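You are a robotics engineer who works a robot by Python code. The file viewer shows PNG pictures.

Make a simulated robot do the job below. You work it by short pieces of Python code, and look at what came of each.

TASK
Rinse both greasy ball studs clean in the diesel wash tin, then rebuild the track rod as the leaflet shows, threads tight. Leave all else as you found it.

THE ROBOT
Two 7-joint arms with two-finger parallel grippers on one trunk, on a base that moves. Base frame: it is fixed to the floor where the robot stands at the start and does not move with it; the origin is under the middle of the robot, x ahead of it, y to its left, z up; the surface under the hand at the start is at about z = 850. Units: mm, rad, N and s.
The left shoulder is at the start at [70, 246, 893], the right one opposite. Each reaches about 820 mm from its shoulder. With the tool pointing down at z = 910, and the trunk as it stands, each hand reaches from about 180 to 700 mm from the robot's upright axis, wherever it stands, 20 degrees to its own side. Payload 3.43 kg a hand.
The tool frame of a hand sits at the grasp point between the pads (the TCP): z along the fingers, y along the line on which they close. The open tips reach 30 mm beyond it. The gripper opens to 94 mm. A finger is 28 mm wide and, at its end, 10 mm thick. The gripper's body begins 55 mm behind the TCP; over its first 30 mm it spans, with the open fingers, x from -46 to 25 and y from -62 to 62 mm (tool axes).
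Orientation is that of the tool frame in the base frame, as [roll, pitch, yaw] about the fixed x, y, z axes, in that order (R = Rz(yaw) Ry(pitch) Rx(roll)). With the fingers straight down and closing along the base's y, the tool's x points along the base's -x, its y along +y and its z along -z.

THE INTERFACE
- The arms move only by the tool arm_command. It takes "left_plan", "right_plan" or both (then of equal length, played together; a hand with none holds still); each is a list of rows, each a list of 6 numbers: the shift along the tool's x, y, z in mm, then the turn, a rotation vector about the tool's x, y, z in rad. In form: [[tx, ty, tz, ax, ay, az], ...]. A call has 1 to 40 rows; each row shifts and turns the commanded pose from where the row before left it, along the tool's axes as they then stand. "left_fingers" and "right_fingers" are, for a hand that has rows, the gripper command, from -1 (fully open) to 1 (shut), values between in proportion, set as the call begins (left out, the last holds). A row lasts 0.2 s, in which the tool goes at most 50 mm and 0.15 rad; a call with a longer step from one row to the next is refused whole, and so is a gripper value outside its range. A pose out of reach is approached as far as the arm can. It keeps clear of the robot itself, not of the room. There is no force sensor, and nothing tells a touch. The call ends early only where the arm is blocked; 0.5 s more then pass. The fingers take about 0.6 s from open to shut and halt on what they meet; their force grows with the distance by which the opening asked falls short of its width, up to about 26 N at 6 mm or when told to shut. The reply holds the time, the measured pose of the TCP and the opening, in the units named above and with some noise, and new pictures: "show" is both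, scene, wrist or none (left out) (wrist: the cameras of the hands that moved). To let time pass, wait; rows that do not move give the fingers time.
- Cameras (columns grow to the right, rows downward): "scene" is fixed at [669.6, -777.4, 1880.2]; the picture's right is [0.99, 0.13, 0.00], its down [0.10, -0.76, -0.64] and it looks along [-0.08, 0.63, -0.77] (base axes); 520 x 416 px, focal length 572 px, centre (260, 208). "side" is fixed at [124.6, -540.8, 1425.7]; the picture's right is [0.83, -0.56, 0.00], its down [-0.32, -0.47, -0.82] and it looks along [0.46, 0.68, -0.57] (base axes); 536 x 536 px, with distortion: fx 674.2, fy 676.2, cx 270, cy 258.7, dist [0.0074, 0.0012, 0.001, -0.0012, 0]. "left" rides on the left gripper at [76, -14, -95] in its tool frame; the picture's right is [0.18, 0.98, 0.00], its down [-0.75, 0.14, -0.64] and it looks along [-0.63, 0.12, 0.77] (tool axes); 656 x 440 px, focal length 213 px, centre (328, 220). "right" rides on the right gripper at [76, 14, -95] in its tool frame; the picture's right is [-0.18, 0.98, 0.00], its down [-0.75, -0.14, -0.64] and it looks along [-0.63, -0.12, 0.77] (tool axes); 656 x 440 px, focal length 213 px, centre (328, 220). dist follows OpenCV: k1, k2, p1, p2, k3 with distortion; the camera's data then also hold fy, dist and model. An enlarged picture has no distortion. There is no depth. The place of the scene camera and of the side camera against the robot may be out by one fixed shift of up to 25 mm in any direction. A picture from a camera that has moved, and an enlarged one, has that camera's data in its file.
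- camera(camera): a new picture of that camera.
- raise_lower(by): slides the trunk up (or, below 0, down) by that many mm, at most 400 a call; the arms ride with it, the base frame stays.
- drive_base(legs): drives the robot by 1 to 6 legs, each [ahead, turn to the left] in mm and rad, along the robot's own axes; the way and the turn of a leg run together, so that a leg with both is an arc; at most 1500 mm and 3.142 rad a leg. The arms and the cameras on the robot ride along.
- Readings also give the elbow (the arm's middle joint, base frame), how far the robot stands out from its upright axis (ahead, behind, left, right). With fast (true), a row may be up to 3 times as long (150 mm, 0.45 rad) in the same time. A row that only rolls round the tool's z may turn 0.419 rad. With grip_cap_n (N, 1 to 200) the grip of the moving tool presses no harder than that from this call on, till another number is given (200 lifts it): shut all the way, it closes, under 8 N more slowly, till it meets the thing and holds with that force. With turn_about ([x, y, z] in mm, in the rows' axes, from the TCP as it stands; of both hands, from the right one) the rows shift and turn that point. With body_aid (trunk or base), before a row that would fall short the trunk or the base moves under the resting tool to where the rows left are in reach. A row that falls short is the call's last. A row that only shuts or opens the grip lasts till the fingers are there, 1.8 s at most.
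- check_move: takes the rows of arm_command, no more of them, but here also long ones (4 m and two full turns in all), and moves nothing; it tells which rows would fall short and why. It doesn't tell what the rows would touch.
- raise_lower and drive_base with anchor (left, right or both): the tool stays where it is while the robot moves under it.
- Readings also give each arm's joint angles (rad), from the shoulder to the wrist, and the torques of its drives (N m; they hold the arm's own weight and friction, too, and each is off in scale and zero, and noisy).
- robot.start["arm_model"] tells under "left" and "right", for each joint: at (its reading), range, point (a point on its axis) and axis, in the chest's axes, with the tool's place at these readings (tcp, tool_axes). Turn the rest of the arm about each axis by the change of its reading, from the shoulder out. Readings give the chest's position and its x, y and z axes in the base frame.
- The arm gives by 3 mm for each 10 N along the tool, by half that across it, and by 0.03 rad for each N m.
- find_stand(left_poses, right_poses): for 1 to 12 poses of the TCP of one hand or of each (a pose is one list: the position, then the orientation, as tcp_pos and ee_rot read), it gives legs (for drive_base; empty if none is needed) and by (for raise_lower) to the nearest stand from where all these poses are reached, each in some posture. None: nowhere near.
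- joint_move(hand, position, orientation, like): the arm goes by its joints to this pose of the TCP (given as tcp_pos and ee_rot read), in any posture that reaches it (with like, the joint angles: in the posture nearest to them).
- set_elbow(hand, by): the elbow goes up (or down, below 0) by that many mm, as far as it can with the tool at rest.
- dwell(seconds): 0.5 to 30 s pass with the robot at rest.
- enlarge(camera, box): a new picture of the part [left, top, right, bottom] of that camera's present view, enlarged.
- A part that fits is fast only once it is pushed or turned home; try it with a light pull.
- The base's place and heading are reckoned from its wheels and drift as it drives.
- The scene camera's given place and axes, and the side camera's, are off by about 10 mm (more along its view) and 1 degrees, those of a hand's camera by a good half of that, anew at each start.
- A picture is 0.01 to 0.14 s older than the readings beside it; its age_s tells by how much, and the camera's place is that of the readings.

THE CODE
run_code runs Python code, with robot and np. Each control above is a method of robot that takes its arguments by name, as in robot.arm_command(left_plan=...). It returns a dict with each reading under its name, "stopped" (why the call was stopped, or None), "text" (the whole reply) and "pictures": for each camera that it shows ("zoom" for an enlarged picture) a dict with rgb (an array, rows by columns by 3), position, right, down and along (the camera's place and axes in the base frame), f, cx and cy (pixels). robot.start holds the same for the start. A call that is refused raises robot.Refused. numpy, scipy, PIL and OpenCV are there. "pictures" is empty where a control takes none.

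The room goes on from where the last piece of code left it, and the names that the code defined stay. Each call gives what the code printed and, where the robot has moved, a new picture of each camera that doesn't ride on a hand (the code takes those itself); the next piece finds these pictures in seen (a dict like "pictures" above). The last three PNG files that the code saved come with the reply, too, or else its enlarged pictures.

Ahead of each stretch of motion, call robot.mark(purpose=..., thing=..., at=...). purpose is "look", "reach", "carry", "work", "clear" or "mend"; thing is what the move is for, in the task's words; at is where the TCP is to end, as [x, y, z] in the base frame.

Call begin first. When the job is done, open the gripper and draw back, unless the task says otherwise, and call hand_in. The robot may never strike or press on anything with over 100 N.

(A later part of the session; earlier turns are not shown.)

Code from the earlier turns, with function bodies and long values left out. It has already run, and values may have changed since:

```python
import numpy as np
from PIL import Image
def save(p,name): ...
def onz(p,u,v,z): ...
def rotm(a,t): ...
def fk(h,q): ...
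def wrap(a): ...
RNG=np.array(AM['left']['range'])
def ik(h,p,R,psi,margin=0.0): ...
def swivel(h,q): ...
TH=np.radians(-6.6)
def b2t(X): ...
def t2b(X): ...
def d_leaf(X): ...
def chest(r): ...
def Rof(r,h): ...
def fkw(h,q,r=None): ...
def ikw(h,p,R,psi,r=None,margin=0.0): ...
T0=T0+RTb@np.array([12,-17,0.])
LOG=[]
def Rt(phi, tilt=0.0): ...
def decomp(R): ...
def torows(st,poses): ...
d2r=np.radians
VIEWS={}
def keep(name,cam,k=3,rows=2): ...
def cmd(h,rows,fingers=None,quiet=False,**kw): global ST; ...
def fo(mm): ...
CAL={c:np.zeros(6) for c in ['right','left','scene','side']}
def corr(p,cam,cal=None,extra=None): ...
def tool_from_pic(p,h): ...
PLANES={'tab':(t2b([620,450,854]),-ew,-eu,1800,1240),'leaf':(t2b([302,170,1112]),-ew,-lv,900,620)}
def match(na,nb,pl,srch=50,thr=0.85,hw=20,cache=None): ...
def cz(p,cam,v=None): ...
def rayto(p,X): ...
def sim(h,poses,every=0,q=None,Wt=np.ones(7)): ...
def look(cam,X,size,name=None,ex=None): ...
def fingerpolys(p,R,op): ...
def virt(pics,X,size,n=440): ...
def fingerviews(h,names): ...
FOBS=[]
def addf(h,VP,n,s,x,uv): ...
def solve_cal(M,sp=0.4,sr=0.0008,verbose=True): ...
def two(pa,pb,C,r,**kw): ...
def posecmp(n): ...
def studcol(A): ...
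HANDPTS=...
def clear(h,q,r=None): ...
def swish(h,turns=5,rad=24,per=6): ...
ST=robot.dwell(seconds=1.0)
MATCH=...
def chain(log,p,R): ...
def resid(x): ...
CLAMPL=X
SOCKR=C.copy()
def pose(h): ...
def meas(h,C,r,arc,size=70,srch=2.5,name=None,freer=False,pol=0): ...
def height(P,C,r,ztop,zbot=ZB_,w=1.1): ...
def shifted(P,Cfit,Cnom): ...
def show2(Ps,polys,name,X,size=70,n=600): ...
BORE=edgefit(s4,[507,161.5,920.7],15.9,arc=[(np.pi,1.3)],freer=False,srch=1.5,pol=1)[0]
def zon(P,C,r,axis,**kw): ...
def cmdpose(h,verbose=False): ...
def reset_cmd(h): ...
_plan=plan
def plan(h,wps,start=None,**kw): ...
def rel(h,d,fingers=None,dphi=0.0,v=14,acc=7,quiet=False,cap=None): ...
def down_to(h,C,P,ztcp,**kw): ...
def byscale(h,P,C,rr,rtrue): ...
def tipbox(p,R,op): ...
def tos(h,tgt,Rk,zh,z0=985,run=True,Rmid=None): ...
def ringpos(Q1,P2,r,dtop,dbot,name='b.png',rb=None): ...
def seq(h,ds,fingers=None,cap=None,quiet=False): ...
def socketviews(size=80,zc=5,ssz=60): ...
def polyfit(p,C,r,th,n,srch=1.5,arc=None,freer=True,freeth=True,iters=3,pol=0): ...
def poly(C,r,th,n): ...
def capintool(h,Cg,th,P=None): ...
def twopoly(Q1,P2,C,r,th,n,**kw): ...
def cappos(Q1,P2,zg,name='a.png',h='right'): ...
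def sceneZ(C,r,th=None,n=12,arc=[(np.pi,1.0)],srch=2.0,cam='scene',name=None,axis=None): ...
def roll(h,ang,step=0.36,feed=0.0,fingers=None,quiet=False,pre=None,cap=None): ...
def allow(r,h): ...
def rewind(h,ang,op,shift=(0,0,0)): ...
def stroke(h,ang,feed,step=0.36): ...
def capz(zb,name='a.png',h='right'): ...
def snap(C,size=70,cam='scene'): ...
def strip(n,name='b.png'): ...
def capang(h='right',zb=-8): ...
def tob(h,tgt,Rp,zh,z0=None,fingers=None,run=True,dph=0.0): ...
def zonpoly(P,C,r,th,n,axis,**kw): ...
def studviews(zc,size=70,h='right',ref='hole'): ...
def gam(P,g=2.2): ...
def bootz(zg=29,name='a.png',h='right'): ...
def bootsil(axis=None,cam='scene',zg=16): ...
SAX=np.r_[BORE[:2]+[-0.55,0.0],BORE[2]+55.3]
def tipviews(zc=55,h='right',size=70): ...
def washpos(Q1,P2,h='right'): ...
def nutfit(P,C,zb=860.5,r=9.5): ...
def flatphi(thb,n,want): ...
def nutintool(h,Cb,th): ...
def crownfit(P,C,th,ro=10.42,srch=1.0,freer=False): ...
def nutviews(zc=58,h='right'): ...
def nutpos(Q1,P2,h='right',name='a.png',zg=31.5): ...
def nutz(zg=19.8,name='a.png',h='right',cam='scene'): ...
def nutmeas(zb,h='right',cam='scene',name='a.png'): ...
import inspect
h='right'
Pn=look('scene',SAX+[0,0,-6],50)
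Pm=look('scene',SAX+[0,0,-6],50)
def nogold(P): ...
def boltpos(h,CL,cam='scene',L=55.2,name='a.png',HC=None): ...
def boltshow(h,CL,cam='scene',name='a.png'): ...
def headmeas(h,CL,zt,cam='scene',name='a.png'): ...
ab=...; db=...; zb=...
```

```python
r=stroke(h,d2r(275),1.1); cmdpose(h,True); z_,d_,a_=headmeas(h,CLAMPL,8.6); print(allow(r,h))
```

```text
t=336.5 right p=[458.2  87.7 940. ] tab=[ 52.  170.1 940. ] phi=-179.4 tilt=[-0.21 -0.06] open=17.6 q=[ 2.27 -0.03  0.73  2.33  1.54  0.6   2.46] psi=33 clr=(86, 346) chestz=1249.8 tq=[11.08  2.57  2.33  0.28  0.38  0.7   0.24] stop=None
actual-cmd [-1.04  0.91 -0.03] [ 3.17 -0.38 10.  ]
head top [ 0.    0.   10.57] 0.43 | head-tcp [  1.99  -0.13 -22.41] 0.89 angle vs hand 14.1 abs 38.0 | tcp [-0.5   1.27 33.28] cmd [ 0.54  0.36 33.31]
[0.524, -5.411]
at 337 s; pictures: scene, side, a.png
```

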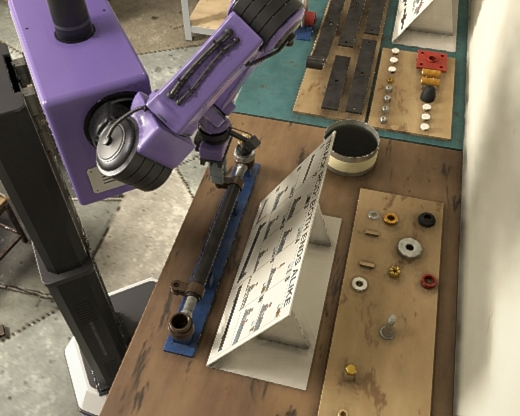

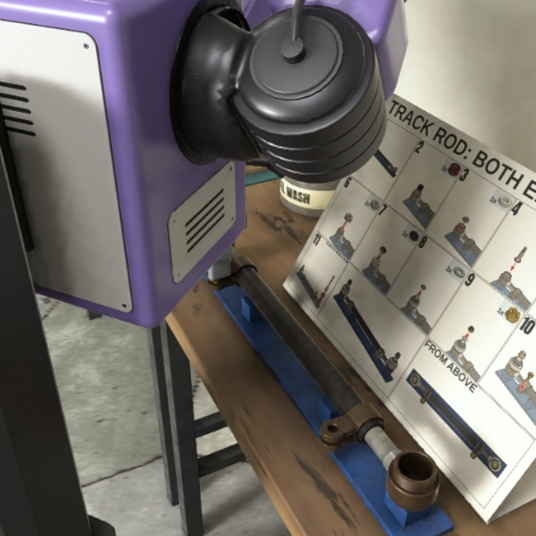

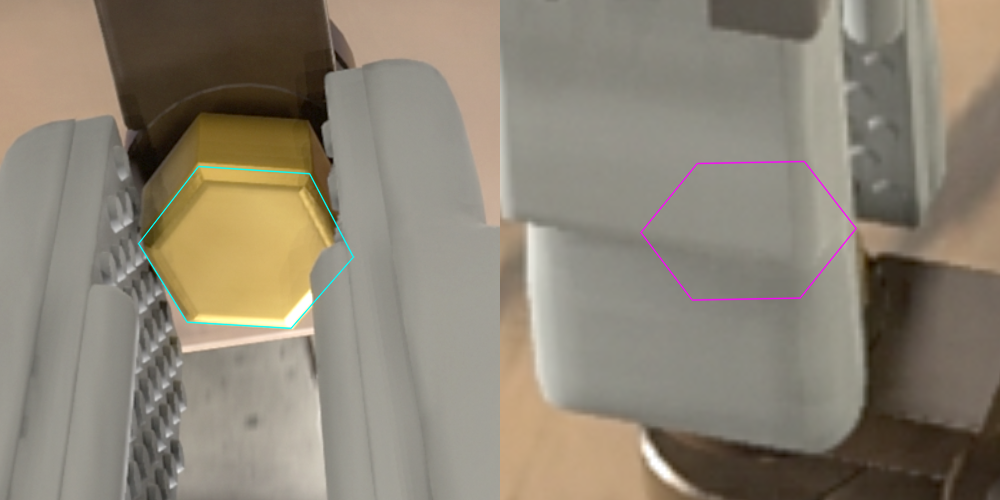

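```python
for i,(hh,rows,f,r) in enumerate(LOG):
    a=np.degrees(np.sum(np.array(rows)[:,5])); 
    if r['t']>150: print(i,hh,r['t'],len(rows),'roll',round(a,1),'f',None if f is None else round(f,2),'open',r[hh+'_opening'],'phi',round(np.degrees(wrap(decomp(Rof(r,hh))[0]-TH)),1),'z',r[hh+'_tcp_pos'][2],'t7',r[hh+'_joint torques'][6])
for P in (Pn,Pm):
    b=max((crownfit(P,SAX+[0,0,-14.2+12.7+dz],d2r(th),srch=0.7)+(th,) for dz in(-0.5,0,0.5) for th in range(30,62,2)),key=lambda a:a[2]); print(b)
```

```text
56 right 150.1 20 roll 330.0 f 1 open 50.1 phi 125.0 z 953.0 t7 0.02
57 right 154.0 17 roll -330.0 f -0.3 open 61.1 phi 95.3 z 951.8 t7 -0.07
58 right 158.9 20 roll 330.0 f 1 open 50.3 phi 125.1 z 949.4 t7 -0.01
59 right 163.0 17 roll -330.0 f -0.3 open 61.1 phi 95.3 z 949.2 t7 -0.04
60 right 167.8 20 roll 330.0 f 1 open 50.0 phi 125.2 z 947.9 t7 -0.06
61 right 171.9 17 roll -330.0 f -0.3 open 61.2 phi 95.5 z 950.7 t7 -0.13
62 right 176.6 20 roll 330.0 f 1 open 51.9 phi 126.0 z 946.8 t7 0.4
63 right 178.2 4 roll -45.0 f -0.3 open 60.4 phi 170.4 z 948.8 t7 -0.07
64 right 179.8 5 roll 14.0 f 1 open 51.7 phi 157.4 z 947.9 t7 0.41
65 right 180.4 1 roll 0.0 f -0.3 open 60.7 phi 156.3 z 947.6 t7 -0.04
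66 right 188.5 38 roll -151.9 f None open 60.7 phi -51.7 z 915.4 t7 -0.01
67 right 189.7 4 roll 0.0 f -0.11 open 51.8 phi -51.8 z 888.9 t7 -0.11
68 right 190.6 2 roll 0.0 f 1 open 37.8 phi -51.8 z 890.0 t7 -0.09
69 right 196.5 27 roll 18.0 f None open 37.8 phi -69.9 z 1012.8 t7 -0.04
70 right 197.8 4 roll 0.0 f None open 37.8 phi -69.9 z 993.3 t7 -0.05
71 right 199.4 7 roll 0.0 f None open 37.8 phi -69.8 z 958.6 t7 -0.09
72 right 200.2 2 roll 0.0 f None open 37.8 phi -69.7 z 958.4 t7 0.06
73 right 200.8 2 roll 0.0 f None open 37.8 phi -69.8 z 958.4 t7 -0.01
74 right 201.6 1 roll 0.0 f 0.0 open 46.9 phi -69.8 z 960.8 t7 -0.02
75 right 202.1 1 roll 0.0 f None open 46.9 phi -69.8 z 962.2 t7 -0.05
76 right 203.4 4 roll 0.0 f 1 open 37.7 phi -69.8 z 962.3 t7 0.02
77 right 204.0 2 roll 0.0 f None open 37.9 phi -69.8 z 961.5 t7 0.0
78 right 204.7 2 roll 0.0 f None open 37.5 phi -69.8 z 961.4 t7 -0.01
79 right 205.4 1 roll 0.0 f 0.02 open 45.7 phi -69.8 z 960.1 t7 -0.11
80 right 208.6 14 roll -22.0 f 0.19 open 37.3 phi -48.1 z 907.0 t7 -0.03
81 right 209.8 4 roll -0.0 f None open 37.3 phi -48.1 z 888.7 t7 -0.11
82 right 210.5 1 roll 0.0 f None open 37.5 phi -48.1 z 888.7 t7 -0.06
83 right 211.1 1 roll 0.0 f 1 open 25.0 phi -48.1 z 889.1 t7 -0.03
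84 right 214.3 14 roll 22.0 f None open 25.0 phi -69.6 z 1012.3 t7 -0.03
85 right 215.3 3 roll 0.0 f None open 25.0 phi -69.5 z 1004.5 t7 -0.12
86 right 216.6 5 roll 0.0 f None open 25.0 phi -69.6 z 989.4 t7 -0.04
87 right 217.2 1 roll 0.0 f 0.19 open 37.9 phi -69.6 z 989.3 t7 -0.06
88 right 222.3 23 roll 12.0 f 0.23 open 35.9 phi -81.7 z 912.1 t7 -0.01
89 right 223.5 4 roll -3.0 f None open 35.9 phi -78.8 z 892.3 t7 -0.14
90 right 224.0 1 roll 0.0 f None open 35.9 phi -78.8 z 890.8 t7 -0.01
91 right 224.5 1 roll 0.0 f 1 open 24.1 phi -78.8 z 890.5 t7 -0.04
92 right 229.8 23 roll -9.0 f None open 24.1 phi -69.9 z 1013.5 t7 -0.11
93 right 231.1 4 roll 0.0 f None open 24.1 phi -69.9 z 1007.6 t7 -0.11
94 right 231.8 2 roll 0.0 f None open 24.1 phi -70.0 z 1003.2 t7 -0.01
95 right 232.4 2 roll 0.0 f None open 24.1 phi -70.0 z 1001.6 t7 -0.06
96 right 235.3 12 roll 155.0 f None open 24.1 phi 135.3 z 1000.6 t7 -0.01
97 right 239.3 16 roll -300.0 f 0.26 open 35.3 phi 75.1 z 998.9 t7 -0.01
98 right 239.9 1 roll 0.0 f None open 35.3 phi 75.1 z 1001.5 t7 -0.09
99 right 244.3 19 roll 300.0 f 1 open 24.3 phi 135.1 z 999.5 t7 -0.09
100 right 248.0 15 roll -300.0 f 0.26 open 35.4 phi 75.4 z 999.6 t7 -0.06
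101 right 252.5 19 roll 300.0 f 1 open 24.7 phi 134.9 z 999.0 t7 -0.02
102 right 256.3 15 roll -300.0 f 0.26 open 35.3 phi 75.3 z 998.5 t7 -0.04
103 right 260.8 19 roll 300.0 f 1 open 24.1 phi 135.3 z 998.4 t7 -0.01
104 right 264.5 15 roll -300.0 f 0.26 open 35.0 phi 75.3 z 998.3 t7 -0.05
105 right 269.0 19 roll 300.0 f 1 open 24.2 phi 135.1 z 994.8 t7 -0.04
106 right 272.7 15 roll -300.0 f 0.26 open 35.5 phi 75.6 z 995.5 t7 -0.07
107 right 275.6 10 roll 120.0 f 1 open 22.1 phi -45.0 z 995.4 t7 -0.1
108 right 276.5 3 roll 20.0 f 1 open 21.3 phi -63.9 z 995.8 t7 0.4
109 right 277.5 3 roll 15.0 f 1 open 22.8 phi -78.9 z 994.5 t7 0.39
110 right 283.8 27 roll -18.9 f 0.28 open 34.5 phi -60.7 z 943.0 t7 -0.04
111 right 285.0 4 roll 0.0 f None open 34.5 phi -60.7 z 920.6 t7 -0.01
112 right 285.6 1 roll 0.0 f 1 open 15.6 phi -60.7 z 920.2 t7 -0.05
113 right 287.2 6 roll 0.0 f None open 15.6 phi -60.7 z 964.8 t7 -0.12
114 right 294.9 36 roll -135.7 f None open 15.6 phi 75.0 z 975.0 t7 -0.02
115 right 295.9 3 roll 0.0 f None open 15.6 phi 75.0 z 967.6 t7 -0.01
116 right 297.3 5 roll 0.0 f None open 15.6 phi 74.9 z 956.5 t7 -0.03
117 right 298.5 4 roll 0.0 f None open 15.6 phi 74.9 z 946.7 t7 -0.03
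118 right 299.1 2 roll 0.0 f None open 15.6 phi 74.9 z 945.6 t7 -0.09
119 right 302.9 17 roll 280.0 f 1 open 15.6 phi 154.8 z 943.8 t7 -0.02
120 right 306.6 15 roll -300.0 f 0.45 open 26.0 phi 94.9 z 942.5 t7 -0.03
121 right 311.1 19 roll 300.0 f 1 open 16.0 phi 154.6 z 941.9 t7 -0.06
122 right 315.2 16 roll -300.0 f 0.45 open 25.9 phi 94.9 z 944.1 t7 -0.04
123 right 319.8 19 roll 300.0 f 1 open 15.7 phi 154.7 z 943.0 t7 -0.04
124 right 323.5 15 roll -300.0 f 0.45 open 25.8 phi 95.3 z 941.3 t7 -0.01
125 right 328.2 19 roll 300.0 f 1 open 15.8 phi 154.9 z 941.3 t7 -0.02
126 right 332.1 16 roll -300.0 f 0.46 open 25.6 phi 95.4 z 941.9 t7 -0.08
127 right 336.5 18 roll 275.0 f 1 open 17.6 phi -179.4 z 940.0 t7 0.24
(array([506.66, 162.96, 974.  ]), 10.42, 0.8333333333333334, 52)
(array([506.45, 163.02, 974.  ]), 10.42, 1.0, 46)
at 337 s; pictures: none, as the robot has not moved
```

```python
print('T0',T0,'TH',TH); print('base tab',b2t([204.9,-11.1,0]),'heading tab',np.degrees(0.543-TH))
for hh in ('left','right'):
    p,R,P=fkw(hh,ST[hh+'_joint angles']); print(hh,np.round(b2t(p)),'joints',[np.round(b2t(x)).tolist() for x in P]); print(np.linalg.norm(P[3]-P[1]),np.linalg.norm(P[5]-P[3]),np.linalg.norm(p-P[5]))
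print(RNG)
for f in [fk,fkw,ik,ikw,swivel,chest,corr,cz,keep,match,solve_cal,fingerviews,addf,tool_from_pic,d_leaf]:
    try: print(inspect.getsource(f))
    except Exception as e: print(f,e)
print(CAL); print(len(VIEWS),len(MATCH),len(FOBS)); print(HANDPTS)
print([ (l[3]['t'],l[3]['robot x, y, heading']) for l in LOG[::12]])
```

```text
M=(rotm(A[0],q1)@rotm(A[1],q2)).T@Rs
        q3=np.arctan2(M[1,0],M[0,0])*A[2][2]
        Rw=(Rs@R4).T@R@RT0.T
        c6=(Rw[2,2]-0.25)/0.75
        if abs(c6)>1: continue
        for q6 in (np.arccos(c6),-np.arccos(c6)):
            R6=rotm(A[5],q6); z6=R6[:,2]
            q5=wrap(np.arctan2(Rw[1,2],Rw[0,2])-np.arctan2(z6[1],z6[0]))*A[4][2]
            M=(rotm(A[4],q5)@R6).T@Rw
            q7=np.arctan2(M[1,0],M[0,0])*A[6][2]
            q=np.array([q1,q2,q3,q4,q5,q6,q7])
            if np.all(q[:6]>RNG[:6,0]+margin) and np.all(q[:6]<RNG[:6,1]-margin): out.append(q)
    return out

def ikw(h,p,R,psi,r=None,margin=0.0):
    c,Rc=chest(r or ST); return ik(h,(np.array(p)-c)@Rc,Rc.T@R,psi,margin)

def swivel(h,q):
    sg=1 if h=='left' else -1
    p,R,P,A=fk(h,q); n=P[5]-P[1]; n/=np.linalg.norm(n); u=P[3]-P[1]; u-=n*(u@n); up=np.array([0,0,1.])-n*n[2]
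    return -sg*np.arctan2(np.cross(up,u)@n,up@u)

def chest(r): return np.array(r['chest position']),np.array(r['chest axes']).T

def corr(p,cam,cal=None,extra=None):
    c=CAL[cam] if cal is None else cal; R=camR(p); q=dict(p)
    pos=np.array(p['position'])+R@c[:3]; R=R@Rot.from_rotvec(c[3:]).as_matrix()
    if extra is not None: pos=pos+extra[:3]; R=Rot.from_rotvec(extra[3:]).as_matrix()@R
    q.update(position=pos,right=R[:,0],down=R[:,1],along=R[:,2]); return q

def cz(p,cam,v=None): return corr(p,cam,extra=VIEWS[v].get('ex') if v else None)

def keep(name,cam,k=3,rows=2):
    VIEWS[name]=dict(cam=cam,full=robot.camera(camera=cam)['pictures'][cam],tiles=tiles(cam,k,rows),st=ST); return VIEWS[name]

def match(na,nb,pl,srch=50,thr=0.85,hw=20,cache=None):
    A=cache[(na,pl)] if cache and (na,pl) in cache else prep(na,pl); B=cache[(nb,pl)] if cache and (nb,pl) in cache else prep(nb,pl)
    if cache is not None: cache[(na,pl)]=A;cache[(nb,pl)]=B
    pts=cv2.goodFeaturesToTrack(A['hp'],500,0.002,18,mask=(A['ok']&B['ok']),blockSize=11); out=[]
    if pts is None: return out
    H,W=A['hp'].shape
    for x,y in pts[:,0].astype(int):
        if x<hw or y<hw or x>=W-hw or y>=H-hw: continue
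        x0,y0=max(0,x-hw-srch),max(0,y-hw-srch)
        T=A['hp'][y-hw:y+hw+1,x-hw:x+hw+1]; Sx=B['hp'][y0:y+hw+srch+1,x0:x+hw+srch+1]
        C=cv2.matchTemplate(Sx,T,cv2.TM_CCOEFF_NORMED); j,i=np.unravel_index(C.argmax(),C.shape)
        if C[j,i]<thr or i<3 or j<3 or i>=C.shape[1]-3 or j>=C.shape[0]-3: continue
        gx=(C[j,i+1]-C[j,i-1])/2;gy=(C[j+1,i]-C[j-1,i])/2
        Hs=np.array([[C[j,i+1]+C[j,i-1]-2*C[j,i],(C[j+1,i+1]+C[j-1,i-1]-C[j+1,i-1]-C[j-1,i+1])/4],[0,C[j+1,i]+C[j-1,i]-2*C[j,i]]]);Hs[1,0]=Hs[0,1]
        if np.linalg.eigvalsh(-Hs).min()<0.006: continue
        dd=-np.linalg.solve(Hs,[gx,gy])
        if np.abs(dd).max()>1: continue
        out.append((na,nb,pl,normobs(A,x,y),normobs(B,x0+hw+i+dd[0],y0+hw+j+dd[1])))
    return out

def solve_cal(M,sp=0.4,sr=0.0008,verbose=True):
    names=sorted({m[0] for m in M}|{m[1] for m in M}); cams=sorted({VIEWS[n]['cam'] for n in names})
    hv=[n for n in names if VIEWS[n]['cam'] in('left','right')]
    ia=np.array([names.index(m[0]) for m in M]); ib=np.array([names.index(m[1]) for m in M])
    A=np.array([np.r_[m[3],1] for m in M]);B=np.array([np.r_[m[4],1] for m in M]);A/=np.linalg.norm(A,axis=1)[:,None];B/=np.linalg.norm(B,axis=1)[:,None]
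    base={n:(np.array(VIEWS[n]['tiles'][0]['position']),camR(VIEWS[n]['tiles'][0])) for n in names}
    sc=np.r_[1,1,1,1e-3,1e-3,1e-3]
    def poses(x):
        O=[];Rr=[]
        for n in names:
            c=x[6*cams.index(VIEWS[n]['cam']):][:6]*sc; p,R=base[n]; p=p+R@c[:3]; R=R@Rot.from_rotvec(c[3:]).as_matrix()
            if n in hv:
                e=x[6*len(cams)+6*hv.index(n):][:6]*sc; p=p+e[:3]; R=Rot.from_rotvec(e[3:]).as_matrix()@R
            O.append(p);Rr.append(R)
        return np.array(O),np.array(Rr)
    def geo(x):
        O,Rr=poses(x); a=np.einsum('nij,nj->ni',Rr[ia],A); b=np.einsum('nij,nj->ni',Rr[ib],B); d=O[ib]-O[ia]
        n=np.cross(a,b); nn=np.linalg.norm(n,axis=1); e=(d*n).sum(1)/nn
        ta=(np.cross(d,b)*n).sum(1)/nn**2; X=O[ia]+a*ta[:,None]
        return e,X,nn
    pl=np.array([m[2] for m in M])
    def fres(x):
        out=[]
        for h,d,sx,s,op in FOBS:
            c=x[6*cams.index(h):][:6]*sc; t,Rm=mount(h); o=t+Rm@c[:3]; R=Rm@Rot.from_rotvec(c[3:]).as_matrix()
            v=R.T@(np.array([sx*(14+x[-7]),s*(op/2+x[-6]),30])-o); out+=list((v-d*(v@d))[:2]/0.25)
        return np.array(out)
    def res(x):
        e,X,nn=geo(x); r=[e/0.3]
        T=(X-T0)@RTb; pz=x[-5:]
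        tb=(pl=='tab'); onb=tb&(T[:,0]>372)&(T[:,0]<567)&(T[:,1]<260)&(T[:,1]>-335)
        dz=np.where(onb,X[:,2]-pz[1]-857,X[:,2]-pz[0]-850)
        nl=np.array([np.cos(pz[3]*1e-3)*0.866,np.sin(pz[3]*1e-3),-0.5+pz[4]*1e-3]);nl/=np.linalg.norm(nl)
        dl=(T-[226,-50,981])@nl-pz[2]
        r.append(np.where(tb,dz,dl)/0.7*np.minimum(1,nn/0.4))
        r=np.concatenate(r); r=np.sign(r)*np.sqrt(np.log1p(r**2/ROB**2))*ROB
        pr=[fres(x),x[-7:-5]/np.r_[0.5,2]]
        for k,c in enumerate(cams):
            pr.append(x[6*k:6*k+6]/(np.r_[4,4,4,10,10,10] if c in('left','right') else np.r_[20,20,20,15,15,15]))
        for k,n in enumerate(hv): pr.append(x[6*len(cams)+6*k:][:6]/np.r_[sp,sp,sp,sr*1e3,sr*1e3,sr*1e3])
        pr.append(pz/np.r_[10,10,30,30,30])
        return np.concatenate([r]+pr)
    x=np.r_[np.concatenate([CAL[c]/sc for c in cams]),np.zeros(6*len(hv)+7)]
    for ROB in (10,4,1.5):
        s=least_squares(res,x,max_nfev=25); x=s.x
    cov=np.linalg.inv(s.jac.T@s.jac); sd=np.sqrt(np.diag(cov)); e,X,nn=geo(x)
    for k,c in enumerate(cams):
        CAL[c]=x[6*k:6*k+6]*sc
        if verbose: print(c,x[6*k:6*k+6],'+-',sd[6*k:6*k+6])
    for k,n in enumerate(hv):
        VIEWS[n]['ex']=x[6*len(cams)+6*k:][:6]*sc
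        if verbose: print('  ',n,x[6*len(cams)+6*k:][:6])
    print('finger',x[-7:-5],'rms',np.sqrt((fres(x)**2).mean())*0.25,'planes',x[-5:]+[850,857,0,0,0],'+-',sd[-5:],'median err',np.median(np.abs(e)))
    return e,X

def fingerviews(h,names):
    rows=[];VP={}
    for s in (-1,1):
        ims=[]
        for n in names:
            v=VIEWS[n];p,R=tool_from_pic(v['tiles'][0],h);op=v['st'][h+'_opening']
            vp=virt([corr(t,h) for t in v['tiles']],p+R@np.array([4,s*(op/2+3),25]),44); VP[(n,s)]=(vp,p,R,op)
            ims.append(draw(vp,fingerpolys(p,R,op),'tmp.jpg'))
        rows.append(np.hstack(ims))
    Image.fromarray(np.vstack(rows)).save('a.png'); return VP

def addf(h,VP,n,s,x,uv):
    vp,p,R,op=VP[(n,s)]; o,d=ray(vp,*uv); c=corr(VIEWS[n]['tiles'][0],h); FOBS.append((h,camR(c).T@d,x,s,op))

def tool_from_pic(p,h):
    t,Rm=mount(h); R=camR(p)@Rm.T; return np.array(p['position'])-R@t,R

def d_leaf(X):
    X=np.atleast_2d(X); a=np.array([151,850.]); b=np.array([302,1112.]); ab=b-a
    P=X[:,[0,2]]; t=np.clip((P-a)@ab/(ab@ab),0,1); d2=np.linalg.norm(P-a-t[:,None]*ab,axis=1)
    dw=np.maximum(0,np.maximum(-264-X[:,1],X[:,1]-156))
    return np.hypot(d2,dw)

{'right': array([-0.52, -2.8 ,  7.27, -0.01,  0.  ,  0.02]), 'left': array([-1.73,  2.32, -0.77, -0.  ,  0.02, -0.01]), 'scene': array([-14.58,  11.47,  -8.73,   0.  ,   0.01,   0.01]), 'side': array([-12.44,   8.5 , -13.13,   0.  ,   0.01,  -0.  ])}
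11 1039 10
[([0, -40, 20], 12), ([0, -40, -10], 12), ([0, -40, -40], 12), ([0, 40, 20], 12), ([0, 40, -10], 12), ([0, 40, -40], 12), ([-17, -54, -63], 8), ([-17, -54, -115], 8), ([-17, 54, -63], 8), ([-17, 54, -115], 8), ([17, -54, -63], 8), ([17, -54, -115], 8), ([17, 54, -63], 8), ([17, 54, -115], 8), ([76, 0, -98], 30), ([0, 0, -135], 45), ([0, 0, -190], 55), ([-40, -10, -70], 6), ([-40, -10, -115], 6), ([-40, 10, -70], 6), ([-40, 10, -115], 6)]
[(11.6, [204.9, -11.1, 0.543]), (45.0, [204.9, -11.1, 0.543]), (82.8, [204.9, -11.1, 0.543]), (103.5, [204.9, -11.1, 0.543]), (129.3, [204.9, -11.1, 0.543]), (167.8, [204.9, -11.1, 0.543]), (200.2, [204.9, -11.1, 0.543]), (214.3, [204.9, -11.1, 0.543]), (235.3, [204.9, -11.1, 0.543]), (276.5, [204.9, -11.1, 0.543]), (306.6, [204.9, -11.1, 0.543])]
at 337 s; pictures: none, as the robot has not moved
```

```python
print('T0',T0,'TH',TH); print('base tab',b2t([204.9,-11.1,0]),'heading tab',np.degrees(0.543-TH))
for hh in ('left','right'):
    p,R,P=fkw(hh,ST[hh+'_joint angles']); print(hh,np.round(b2t(p)),'joints',[np.round(b2t(x)).tolist() for x in P]); print(np.linalg.norm(P[3]-P[1]),np.linalg.norm(P[5]-P[3]),np.linalg.norm(p-P[5]))
print(RNG)
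print({k:(v['cam'],v['st']['t']) for k,v in VIEWS.items()})
print(robot.start['text'][:1800])
save(robot.start['pictures']['scene'],'a.png'); save(robot.start['pictures']['side'],'b.png'); save(robot.camera(camera='left')['pictures']['left'],'c.png')
```

```text
T0 [386.97 -75.27   0.  ] TH -0.11519173063162574
base tab [-188.24   42.82    0.  ] heading tab 37.71160827560371
left [-115.  626. 1448.] joints [[-243.0, 226.0, 1250.0], [-285.0, 281.0, 1250.0], [-270.0, 287.0, 1335.0], [-225.0, 328.0, 1531.0], [-188.0, 418.0, 1584.0], [-115.0, 626.0, 1638.0], [-115.0, 626.0, 1583.0]]
291.0249462502018 335.78031114682096 190.00006801410632
right [ 52. 170. 941.] joints [[-26.0, -53.0, 1250.0], [17.0, -108.0, 1250.0], [68.0, -65.0, 1306.0], [185.0, 59.0, 1419.0], [151.0, 112.0, 1328.0], [52.0, 169.0, 1131.0], [52.0, 169.0, 1076.0]]
291.00580637871093 335.74188007719897 190.00087902307942
[[-1.15  2.97]
 [-0.4   2.57]
 [-2.57  2.57]
 [ 0.03  2.51]
 [-2.86  2.86]
 [-2.86  2.86]
 [-3.    3.  ]]
{'r1': ('right', 8.6), 'l1': ('left', 8.6), 's1': ('scene', 8.6), 'd1': ('side', 8.6), 'r2': ('right', 11.6), 'r3': ('right', 16.0), 'r4': ('right', 17.4), 'r5': ('right', 35.8), 'r6': ('right', 43.6), 'r7': ('right', 69.0), 'r8': ('right', 82.8)}
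t: 0.0
left_tcp_pos: [417.4, 413.4, 1092.7]
left_ee_rot: [-3.141, -0.002, 3.139]
left_opening: 93.9
left_joint angles: [2.96, -0.058, -0.62, 1.208, 0.988, -2.285, 0.264]
left_joint torques: [9.13, -4.52, -1.17, -7.21, -0.09, -0.16, 0.01]
left_elbow: [145.7, 247.0, 1174.2]
right_tcp_pos: [353.2, -60.9, 1085.5]
right_ee_rot: [3.14, 0.002, 3.14]
right_opening: 93.9
right_joint angles: [2.756, 0.361, 1.232, 1.429, 1.724, 2.398, -3.005]
right_joint torques: [10.3, 2.18, 3.74, -6.05, 0.03, 0.06, -0.07]
right_elbow: [183.7, -320.2, 1149.1]
trunk travel left (down, up): [-473.0, 367.0]
robot x, y, heading: [-3.3, -1.8, -0.001]
stands out: [466.0, 272.0, 476.0, 398.0]
chest position: [-0.4, 0.5, 891.4]
chest axes: [[1.0, 0.0, -0.0001], [0.0, 1.0, -0.0001], [0.0001, 0.0001, 1.0]]
at 337 s; pictures: a.png, b.png, c.png
```

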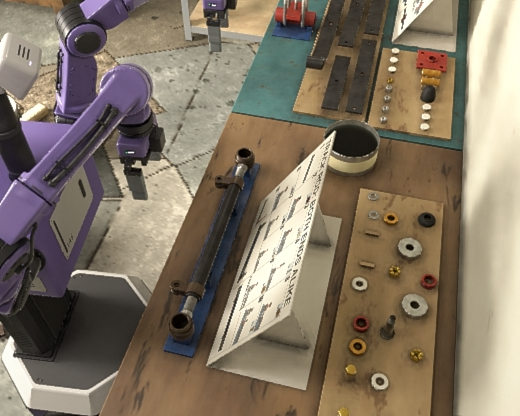

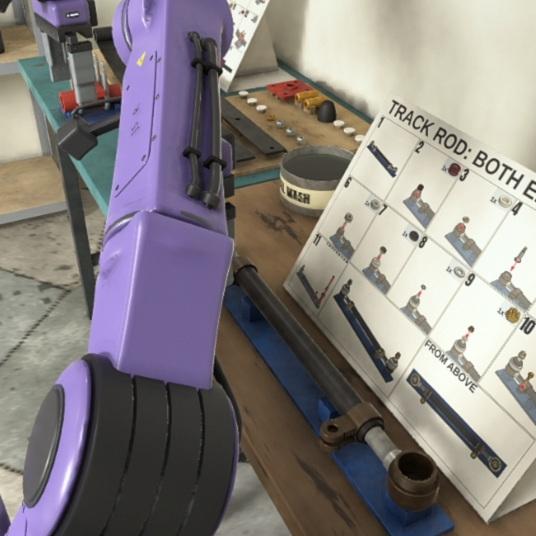

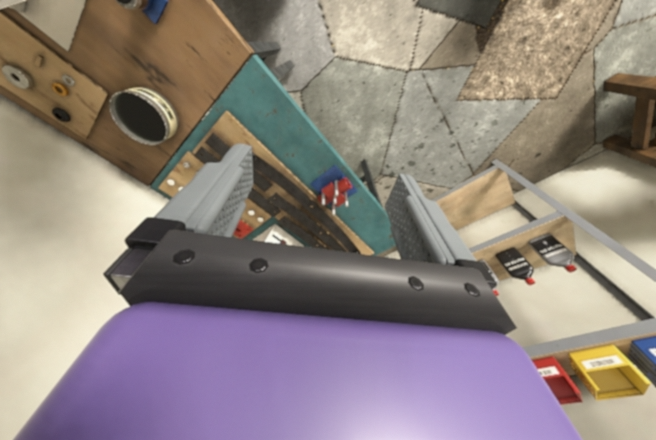

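```python
ST0=ST
def fake(thdeg):
    r=dict(ST0); c,Rc=chest(ST0); d=d2r(thdeg)+TH-0.543; Rz=rotm([0,0,1],d); o=np.array([204.9,-11.1,0])
    r['chest position']=(o+Rz@(c-o)).tolist(); r['chest axes']=(Rz@Rc).T.tolist(); return r
def simw(h,wps,q,every=4,**kw):
    p,R,_=fkw(h,q); st,ps=_plan(h,wps,start=(p,R),**kw); print(len(ps),'rows'); return sim(h,ps,every,q=q)
SR=b2t(SOCKR)
for thd in (-50,):
    ST=fake(thd); q=np.array(ST['left_joint angles']); p,R,P=fkw('left',q); print(thd,'left tcp',b2t(p),np.degrees(wrap(decomp(R)[0]-TH)),'shoulder',b2t(P[1]))
    print('-> spring'); q=simw('left',[(t2b([520,23,1050]),Rt(d2r(25),d2r(8))),(t2b([543,23,915]),Rt(d2r(25),d2r(8)))],q,blend=15)
    print('-> socket'); q=simw('left',[(t2b([500,10,1080]),None),(t2b([400,-50,1175]),Rt(d2r(5),d2r(8))),(t2b([260,-130,1175]),Rt(d2r(-20),d2r(8))),(t2b([100,-205,1060]),Rt(d2r(-55),d2r(8))),(t2b([84,-210,975]),Rt(d2r(-60),d2r(8)))],q,2,blend=15)
    print('-> seat'); q=simw('left',[(t2b([100,-205,1060]),Rt(d2r(-50))),(t2b([250,-130,1175]),Rt(d2r(0))),(t2b([390,-30,1175]),Rt(d2r(40))),(t2b([410,-10,1080]),Rt(d2r(65))),(t2b([404,-10,915]),Rt(d2r(65)))],q,2,blend=15)
ST=ST0
```

```text
-50 left tcp [ 397.37   -7.25 1447.92] -49.833549129012475 shoulder [  45.95  149.33 1249.77]
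-> spring
16 rows
  sim 0 [ 400.   -7. 1439.] psi -13 [ 2.96 -0.07 -0.63  1.25  0.96 -2.23  0.24] (231, 146) err 0.0
  sim 4 [ 442.    4. 1302.] psi -22 [ 2.82 -0.15 -0.77  1.6   0.84 -1.63  0.19] (200, 117) err 0.0
  sim 8 [ 491.   16. 1144.] psi -30 [ 2.49 -0.1  -0.81  1.72  0.9  -1.14  0.34] (130, 76) err 0.0
  sim 12 [531.  23. 984.] psi -35 [ 2.1   0.06 -0.74  1.55  1.01 -0.84  0.47] (124, 37) err 0.0
  sim 15 [543.  23. 915.] psi -35 [ 1.92  0.14 -0.67  1.41  1.03 -0.76  0.44] (103, 25) err 0.0
  worst clear [103, 25] limit margin 0.01
-> socket
21 rows
  sim 0 [540.  22. 924.] psi -35 [ 1.95  0.13 -0.68  1.44  1.03 -0.77  0.45] (107, 27) err 0.0
  sim 2 [525.  18. 984.] psi -35 [ 2.1   0.04 -0.73  1.58  1.01 -0.83  0.47] (118, 43) err 0.0
  sim 4 [ 503.   11. 1065.] psi -35 [ 2.29 -0.08 -0.79  1.7   0.98 -0.97  0.55] (97, 65) err 0.0
  sim 6 [ 453.  -18. 1124.] psi -34 [ 2.49 -0.25 -0.75  1.85  0.96 -1.05  0.49] (89, 115) err 0.0
  sim 8 [ 395.  -53. 1173.] psi -32 [ 2.72 -0.38 -0.6   1.96  0.89 -1.12  0.48] (89, 174) err 0.0
  sim 10 [ 322.  -94. 1175.] psi -25 [ 2.94 -0.38 -0.31  2.08  0.74 -1.05  0.5 ] (34, 242) err 4.5
  sim 11 [ 286. -115. 1175.] psi -24 [ 2.94 -0.38 -0.21  2.06  0.74 -1.06  0.49] (22, 263) err 21.6
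  sim 12 [ 250. -135. 1167.] psi -23 [ 2.94 -0.38 -0.09  2.05  0.72 -1.03  0.47] (10, 292) err 33.1
  sim 13 [ 218. -150. 1145.] psi -21 [ 2.94 -0.38  0.03  2.09  0.69 -0.93  0.42] (20, 322) err 35.3
  sim 14 [ 186. -165. 1122.] psi 32 [ 2.79  0.43  0.54  2.24 -0.6  -1.02  1.52] (61, 327) err 0.0
  sim 16 [ 122. -195. 1076.] psi 29 [ 2.62  0.26  0.69  2.23 -0.73 -0.86  1.5 ] (88, 337) err 0.0
  sim 18 [  90. -208. 1008.] psi 26 [ 2.46  0.06  0.68  2.19 -0.95 -0.65  1.53] (79, 356) err 0.0
  sim 20 [  84. -210.  975.] psi 23 [ 2.4  -0.03  0.64  2.16 -1.06 -0.55  1.58] (67, 369) err 0.0
  worst clear [10, 27] limit margin 0.02
-> seat
24 rows
  sim 0 [  86. -209.  984.] psi 25 [ 2.4   0.01  0.66  2.16 -1.   -0.6   1.55] (71, 360) err 0.0
  sim 2 [  97. -206. 1042.] psi 32 [ 2.46  0.19  0.73  2.14 -0.68 -0.88  1.47] (93, 330) err 0.0
  sim 4 [ 137. -186. 1089.] psi 33 [ 2.6   0.34  0.66  2.16 -0.51 -1.02  1.54] (88, 320) err 0.0
  sim 6 [ 182. -164. 1123.] psi 33 [ 2.74  0.43  0.54  2.17 -0.41 -1.12  1.65] (74, 320) err 0.0
  sim 8 [ 227. -142. 1157.] psi 33 [ 2.88  0.49  0.4   2.13 -0.31 -1.23  1.75] (61, 324) err 0.0
  sim 10 [ 275. -112. 1175.] psi 42 [ 2.94  0.66  0.32  2.09 -0.36 -1.39  1.99] (36, 276) err 0.0
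  sim 12 [ 327.  -75. 1175.] psi 60 [ 2.94  0.96  0.33  2.05 -0.51 -1.65  2.33] (32, 224) err 0.0
  sim 14 [ 379.  -38. 1174.] psi 76 [ 2.94  1.21  0.37  1.96 -0.58 -1.91  2.62] (56, 172) err 0.0
  sim 16 [ 399.  -21. 1130.] psi 80 [ 2.94  1.33  0.28  1.96 -0.72 -1.88  2.82] (54, 146) err 0.0
  sim 18 [ 409.  -10. 1065.] psi 81 [ 2.88  1.42  0.19  1.97 -0.92 -1.75  2.96] (45, 133) err 0.0
  sim 20 [406. -10. 984.] psi 72 [ 2.6   1.36  0.23  1.95 -1.11 -1.43  2.86] (42, 135) err 0.0
  sim 22 [404. -10. 924.] psi 63 [ 2.33  1.26  0.29  1.89 -1.21 -1.17  2.8 ] (47, 138) err 0.0
  sim 23 [404. -10. 915.] psi 61 [ 2.29  1.25  0.3   1.88 -1.22 -1.13  2.79] (47, 138) err 0.0
  worst clear [32, 133] limit margin 0.02
at 337 s; pictures: none, as the robot has not moved
```

```python
h='right'; p,R=cmdpose(h)
robot.mark(purpose='clear',thing='clamp bolt',at=[float(p[0]),float(p[1]),1045])
st,ps=plan(h,[(p+[0,0,30],R),(p+[0,0,105],rotm([0,0,1],d2r(25))@R)],blend=10); rows=[[0]*6]+torows(st,ps)
print(robot.check_move(right_plan=rows)['text'])
r=cmd(h,rows,fo(27))
P2=look('scene',CLAMPL+[0,0,5],60); P3=look('scene',BORE+[0,0,25],110)
b=max((polyfit(gam(P2,1.3),CLAMPL+[0,0,8.6+dz],8.4,d2r(38),6,arc=[(0,1.5)],srch=0.8,freer=False) for dz in (-1,0,1)),key=lambda a:a[3]); o,d=rayto(P2,b[0]); t=(CLAMPL[:2]-o[:2])@d[:2]/(d[:2]@d[:2]); print(o+d*t-CLAMPL,np.degrees(b[2]),b[3])
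Image.fromarray(np.hstack([virt([gam(P2,1.2)],CLAMPL+[0,0,0],55,600)['rgb'],virt([P3],BORE+[0,0,20],110,600)['rgb']])).save('a.png')
```

```text
every row is in reach
t=338.7 right p=[ 458.6   85.9 1044.4] tab=[  52.6  168.3 1044.4] phi=-155.1 tilt=[ 0.03 -0.17] open=27.5 q=[2.44 0.27 0.94 2.41 1.8  0.94 1.64] psi=40 clr=(145, 324) chestz=1249.4 tq=[10.96  1.82  4.55 -3.09  0.09  0.1  -0.17] stop=None
[-0.39 -0.09  8.88] 38.510950683796196 0.9137931034482759
at 339 s; pictures: scene, side, a.png
```

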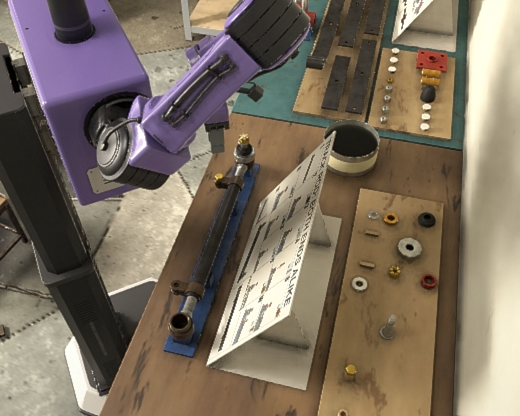

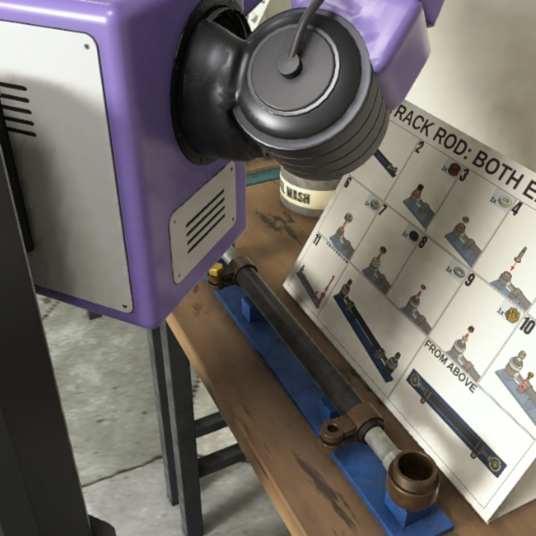

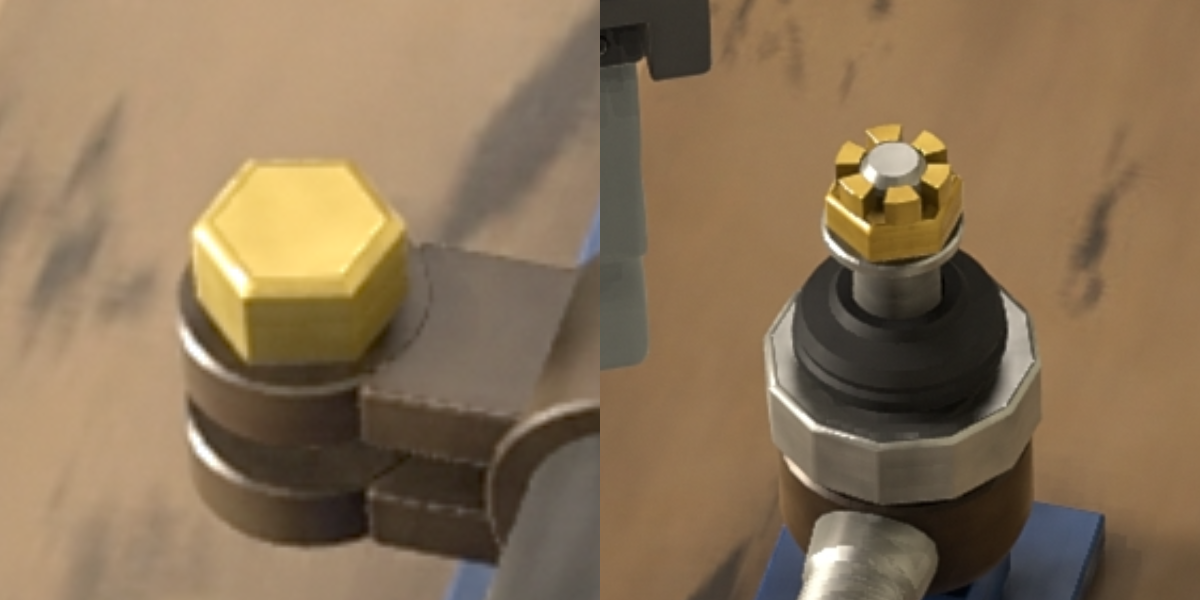

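```python
_=keep('l2','left'); _=keep('r9','right'); _=keep('s2','scene',4,3); _=keep('d2','side',3,3)
REFS={c:look(c,SOCKR,80) for c in ('scene','side')}
print('bore',two(REFS['scene'],REFS['side'],SOCKR,15.9,srch=1.0),SOCKR)
STold=ST
robot.mark(purpose='reach',thing='spring for the right end',at=[929,-114,915])
r=robot.drive_base(legs=[[0,-1.531]]); ST=r; print(r['text'][:1600])
save(robot.camera(camera='left')['pictures']['left'],'a.png'); save(robot.camera(camera='right')['pictures']['right'],'b.png')
```

```text
bore (array([ 446.13, -293.26,  920.78]), np.float64(15.89), [0.0, 0.0], 0.91, 1.0) [ 446.2  -293.29  920.68]
t: 343.2
left_tcp_pos: [781.0, -118.7, 1446.9]
left_ee_rot: [-3.142, 0.0, 2.177]
left_opening: 93.9
left_joint angles: [2.962, -0.059, -0.62, 1.215, 0.984, -2.279, 0.258]
left_joint torques: [9.49, -4.28, -1.45, -7.42, -0.11, -0.13, -0.01]
left_elbow: [485.2, 8.3, 1531.1]
right_tcp_pos: [316.0, -261.3, 1044.0]
right_ee_rot: [3.138, 0.003, -1.189]
right_opening: 27.5
right_joint angles: [2.44, 0.271, 0.942, 2.41, 1.799, 0.946, 1.641]
right_joint torques: [9.92, 1.67, 4.51, -3.03, 0.09, 0.08, -0.09]
right_elbow: [108.3, -404.8, 1455.9]
trunk travel left (down, up): [-829.0, 11.0]
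robot x, y, heading: [205.7, -10.1, -0.959]
stands out: [466.0, 272.0, 475.0, 379.0]
chest position: [203.8, -12.6, 1249.4]
chest axes: [[0.5705, -0.8213, -0.0002], [0.8213, 0.5705, 0.0], [0.0001, -0.0002, 1.0]]
at 343 s; pictures: scene, side, a.png, b.png
```

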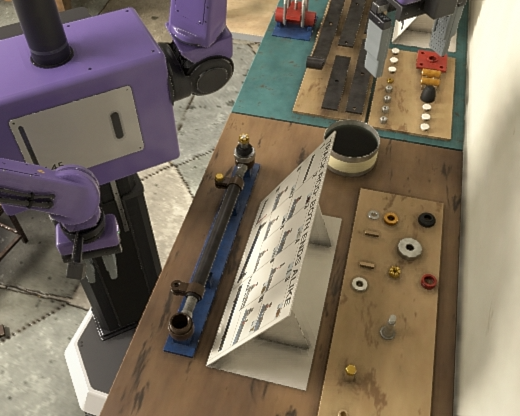

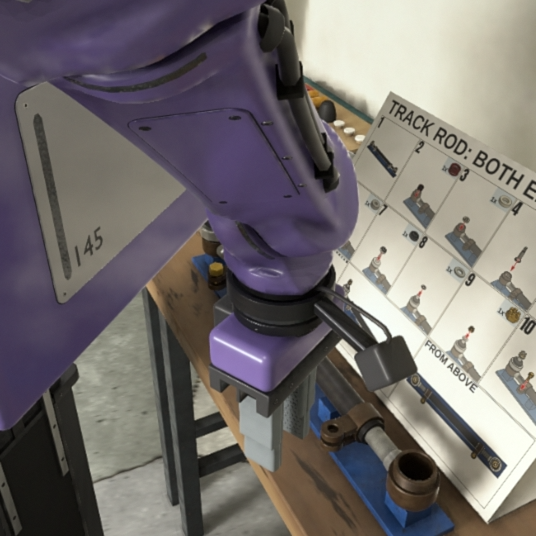

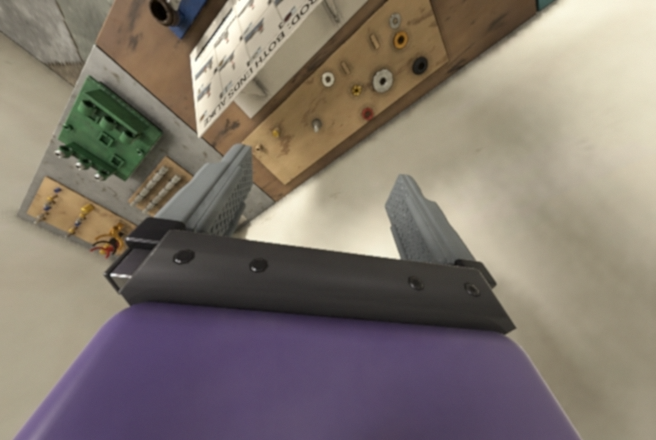

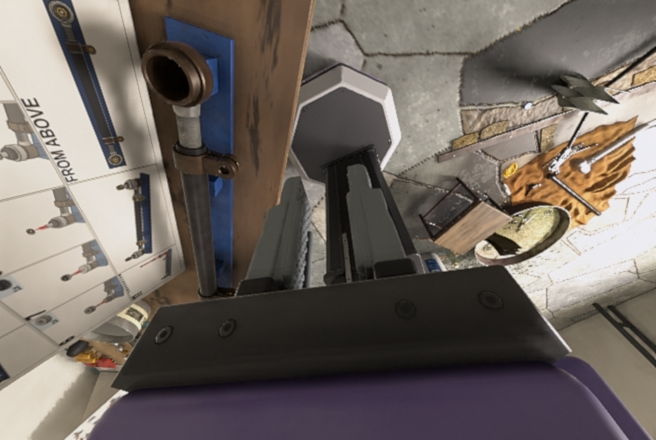

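```python
_=keep('l3','left'); _=keep('r10','right')
print(PLANES); print([ (a,b) for a,b in sorted({(m[0],m[1]) for m in MATCH})])
import collections
cache={}; M2=[]
for a,bs in (('r10',['s2','d2','r9','r2','r1']),('l3',['s2','r2','r3','d2']),('l2',['s2','r2']),('r9',['s2','d2'])):
    for b in bs:
        for pl in PLANES:
            m=match(a,b,pl,cache=cache); print(a,b,pl,len(m)); M2+=m
pr=corr(VIEWS['r10']['full'],'right')
for nm,u,v,z in (('stool top',470,225,450),('basin',525,232,100),('tripod',553,172,300),('tripod foot',600,212,0),('tripod foot',515,180,0)): print(nm,b2t(onz(pr,u,v,z)))
pl_=corr(VIEWS['l3']['full'],'left')
for nm,u,v,z in (('green',160,135,900),('green',90,78,900),('green',60,140,900),('bench edge',97,46,850),('bench edge',272,198,850)): print(nm,b2t(onz(pl_,u,v,z)))
```

```text
{'tab': (array([1054.58,  300.49,  854.  ]), array([-0.11, -0.99, -0.  ]), array([-0.99,  0.11, -0.  ]), 1800, 1240), 'leaf': (array([ 706.5,   58.9, 1112. ]), array([-0.11, -0.99, -0.  ]), array([-0.5 ,  0.06, -0.87]), 900, 620)}
[('l1', 'r1'), ('l1', 's1'), ('r1', 'd1'), ('r1', 'r2'), ('r1', 's1'), ('r2', 'd1'), ('r2', 's1'), ('r3', 'r1'), ('r3', 'r2'), ('r3', 's1'), ('r4', 'r1'), ('r4', 'r2'), ('r4', 'r3'), ('r4', 's1'), ('r5', 'r1'), ('r5', 'r2'), ('r5', 'r7'), ('r6', 'r1'), ('r6', 'r2'), ('r6', 'r3'), ('r7', 'r1'), ('r7', 'r2'), ('r7', 's1'), ('s1', 'd1')]
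r10 s2 tab 1
r10 s2 leaf 62
r10 d2 tab 73
r10 d2 leaf 72
r10 r9 tab 4
r10 r9 leaf 14
r10 r2 tab 0
r10 r2 leaf 0
r10 r1 tab 0
r10 r1 leaf 68
l3 s2 tab 53
l3 s2 leaf 108
l3 r2 tab 13
l3 r2 leaf 0
l3 r3 tab 24
l3 r3 leaf 0
l3 d2 tab 1
l3 d2 leaf 76
l2 s2 tab 38
l2 s2 leaf 0
l2 r2 tab 49
l2 r2 leaf 0
r9 s2 tab 5
r9 s2 leaf 11
r9 d2 tab 1
r9 d2 leaf 17
stool top [-805.3   138.56  450.  ]
basin [-1615.75   290.87   100.  ]
tripod [-1107.76  -135.24   300.  ]
tripod foot [-2109.34    45.65     0.  ]
tripod foot [-1324.6     20.07     0.  ]
green [ 210.97 -467.94  900.  ]
green [  36.48 -465.69  900.  ]
green [  39.57 -716.23  900.  ]
bench edge [  -0.71 -413.12  850.  ]
bench edge [ 583.49 -405.11  850.  ]
at 343 s; pictures: 1200_zoom.png, 1201_zoom.png, 1202_zoom.png
```

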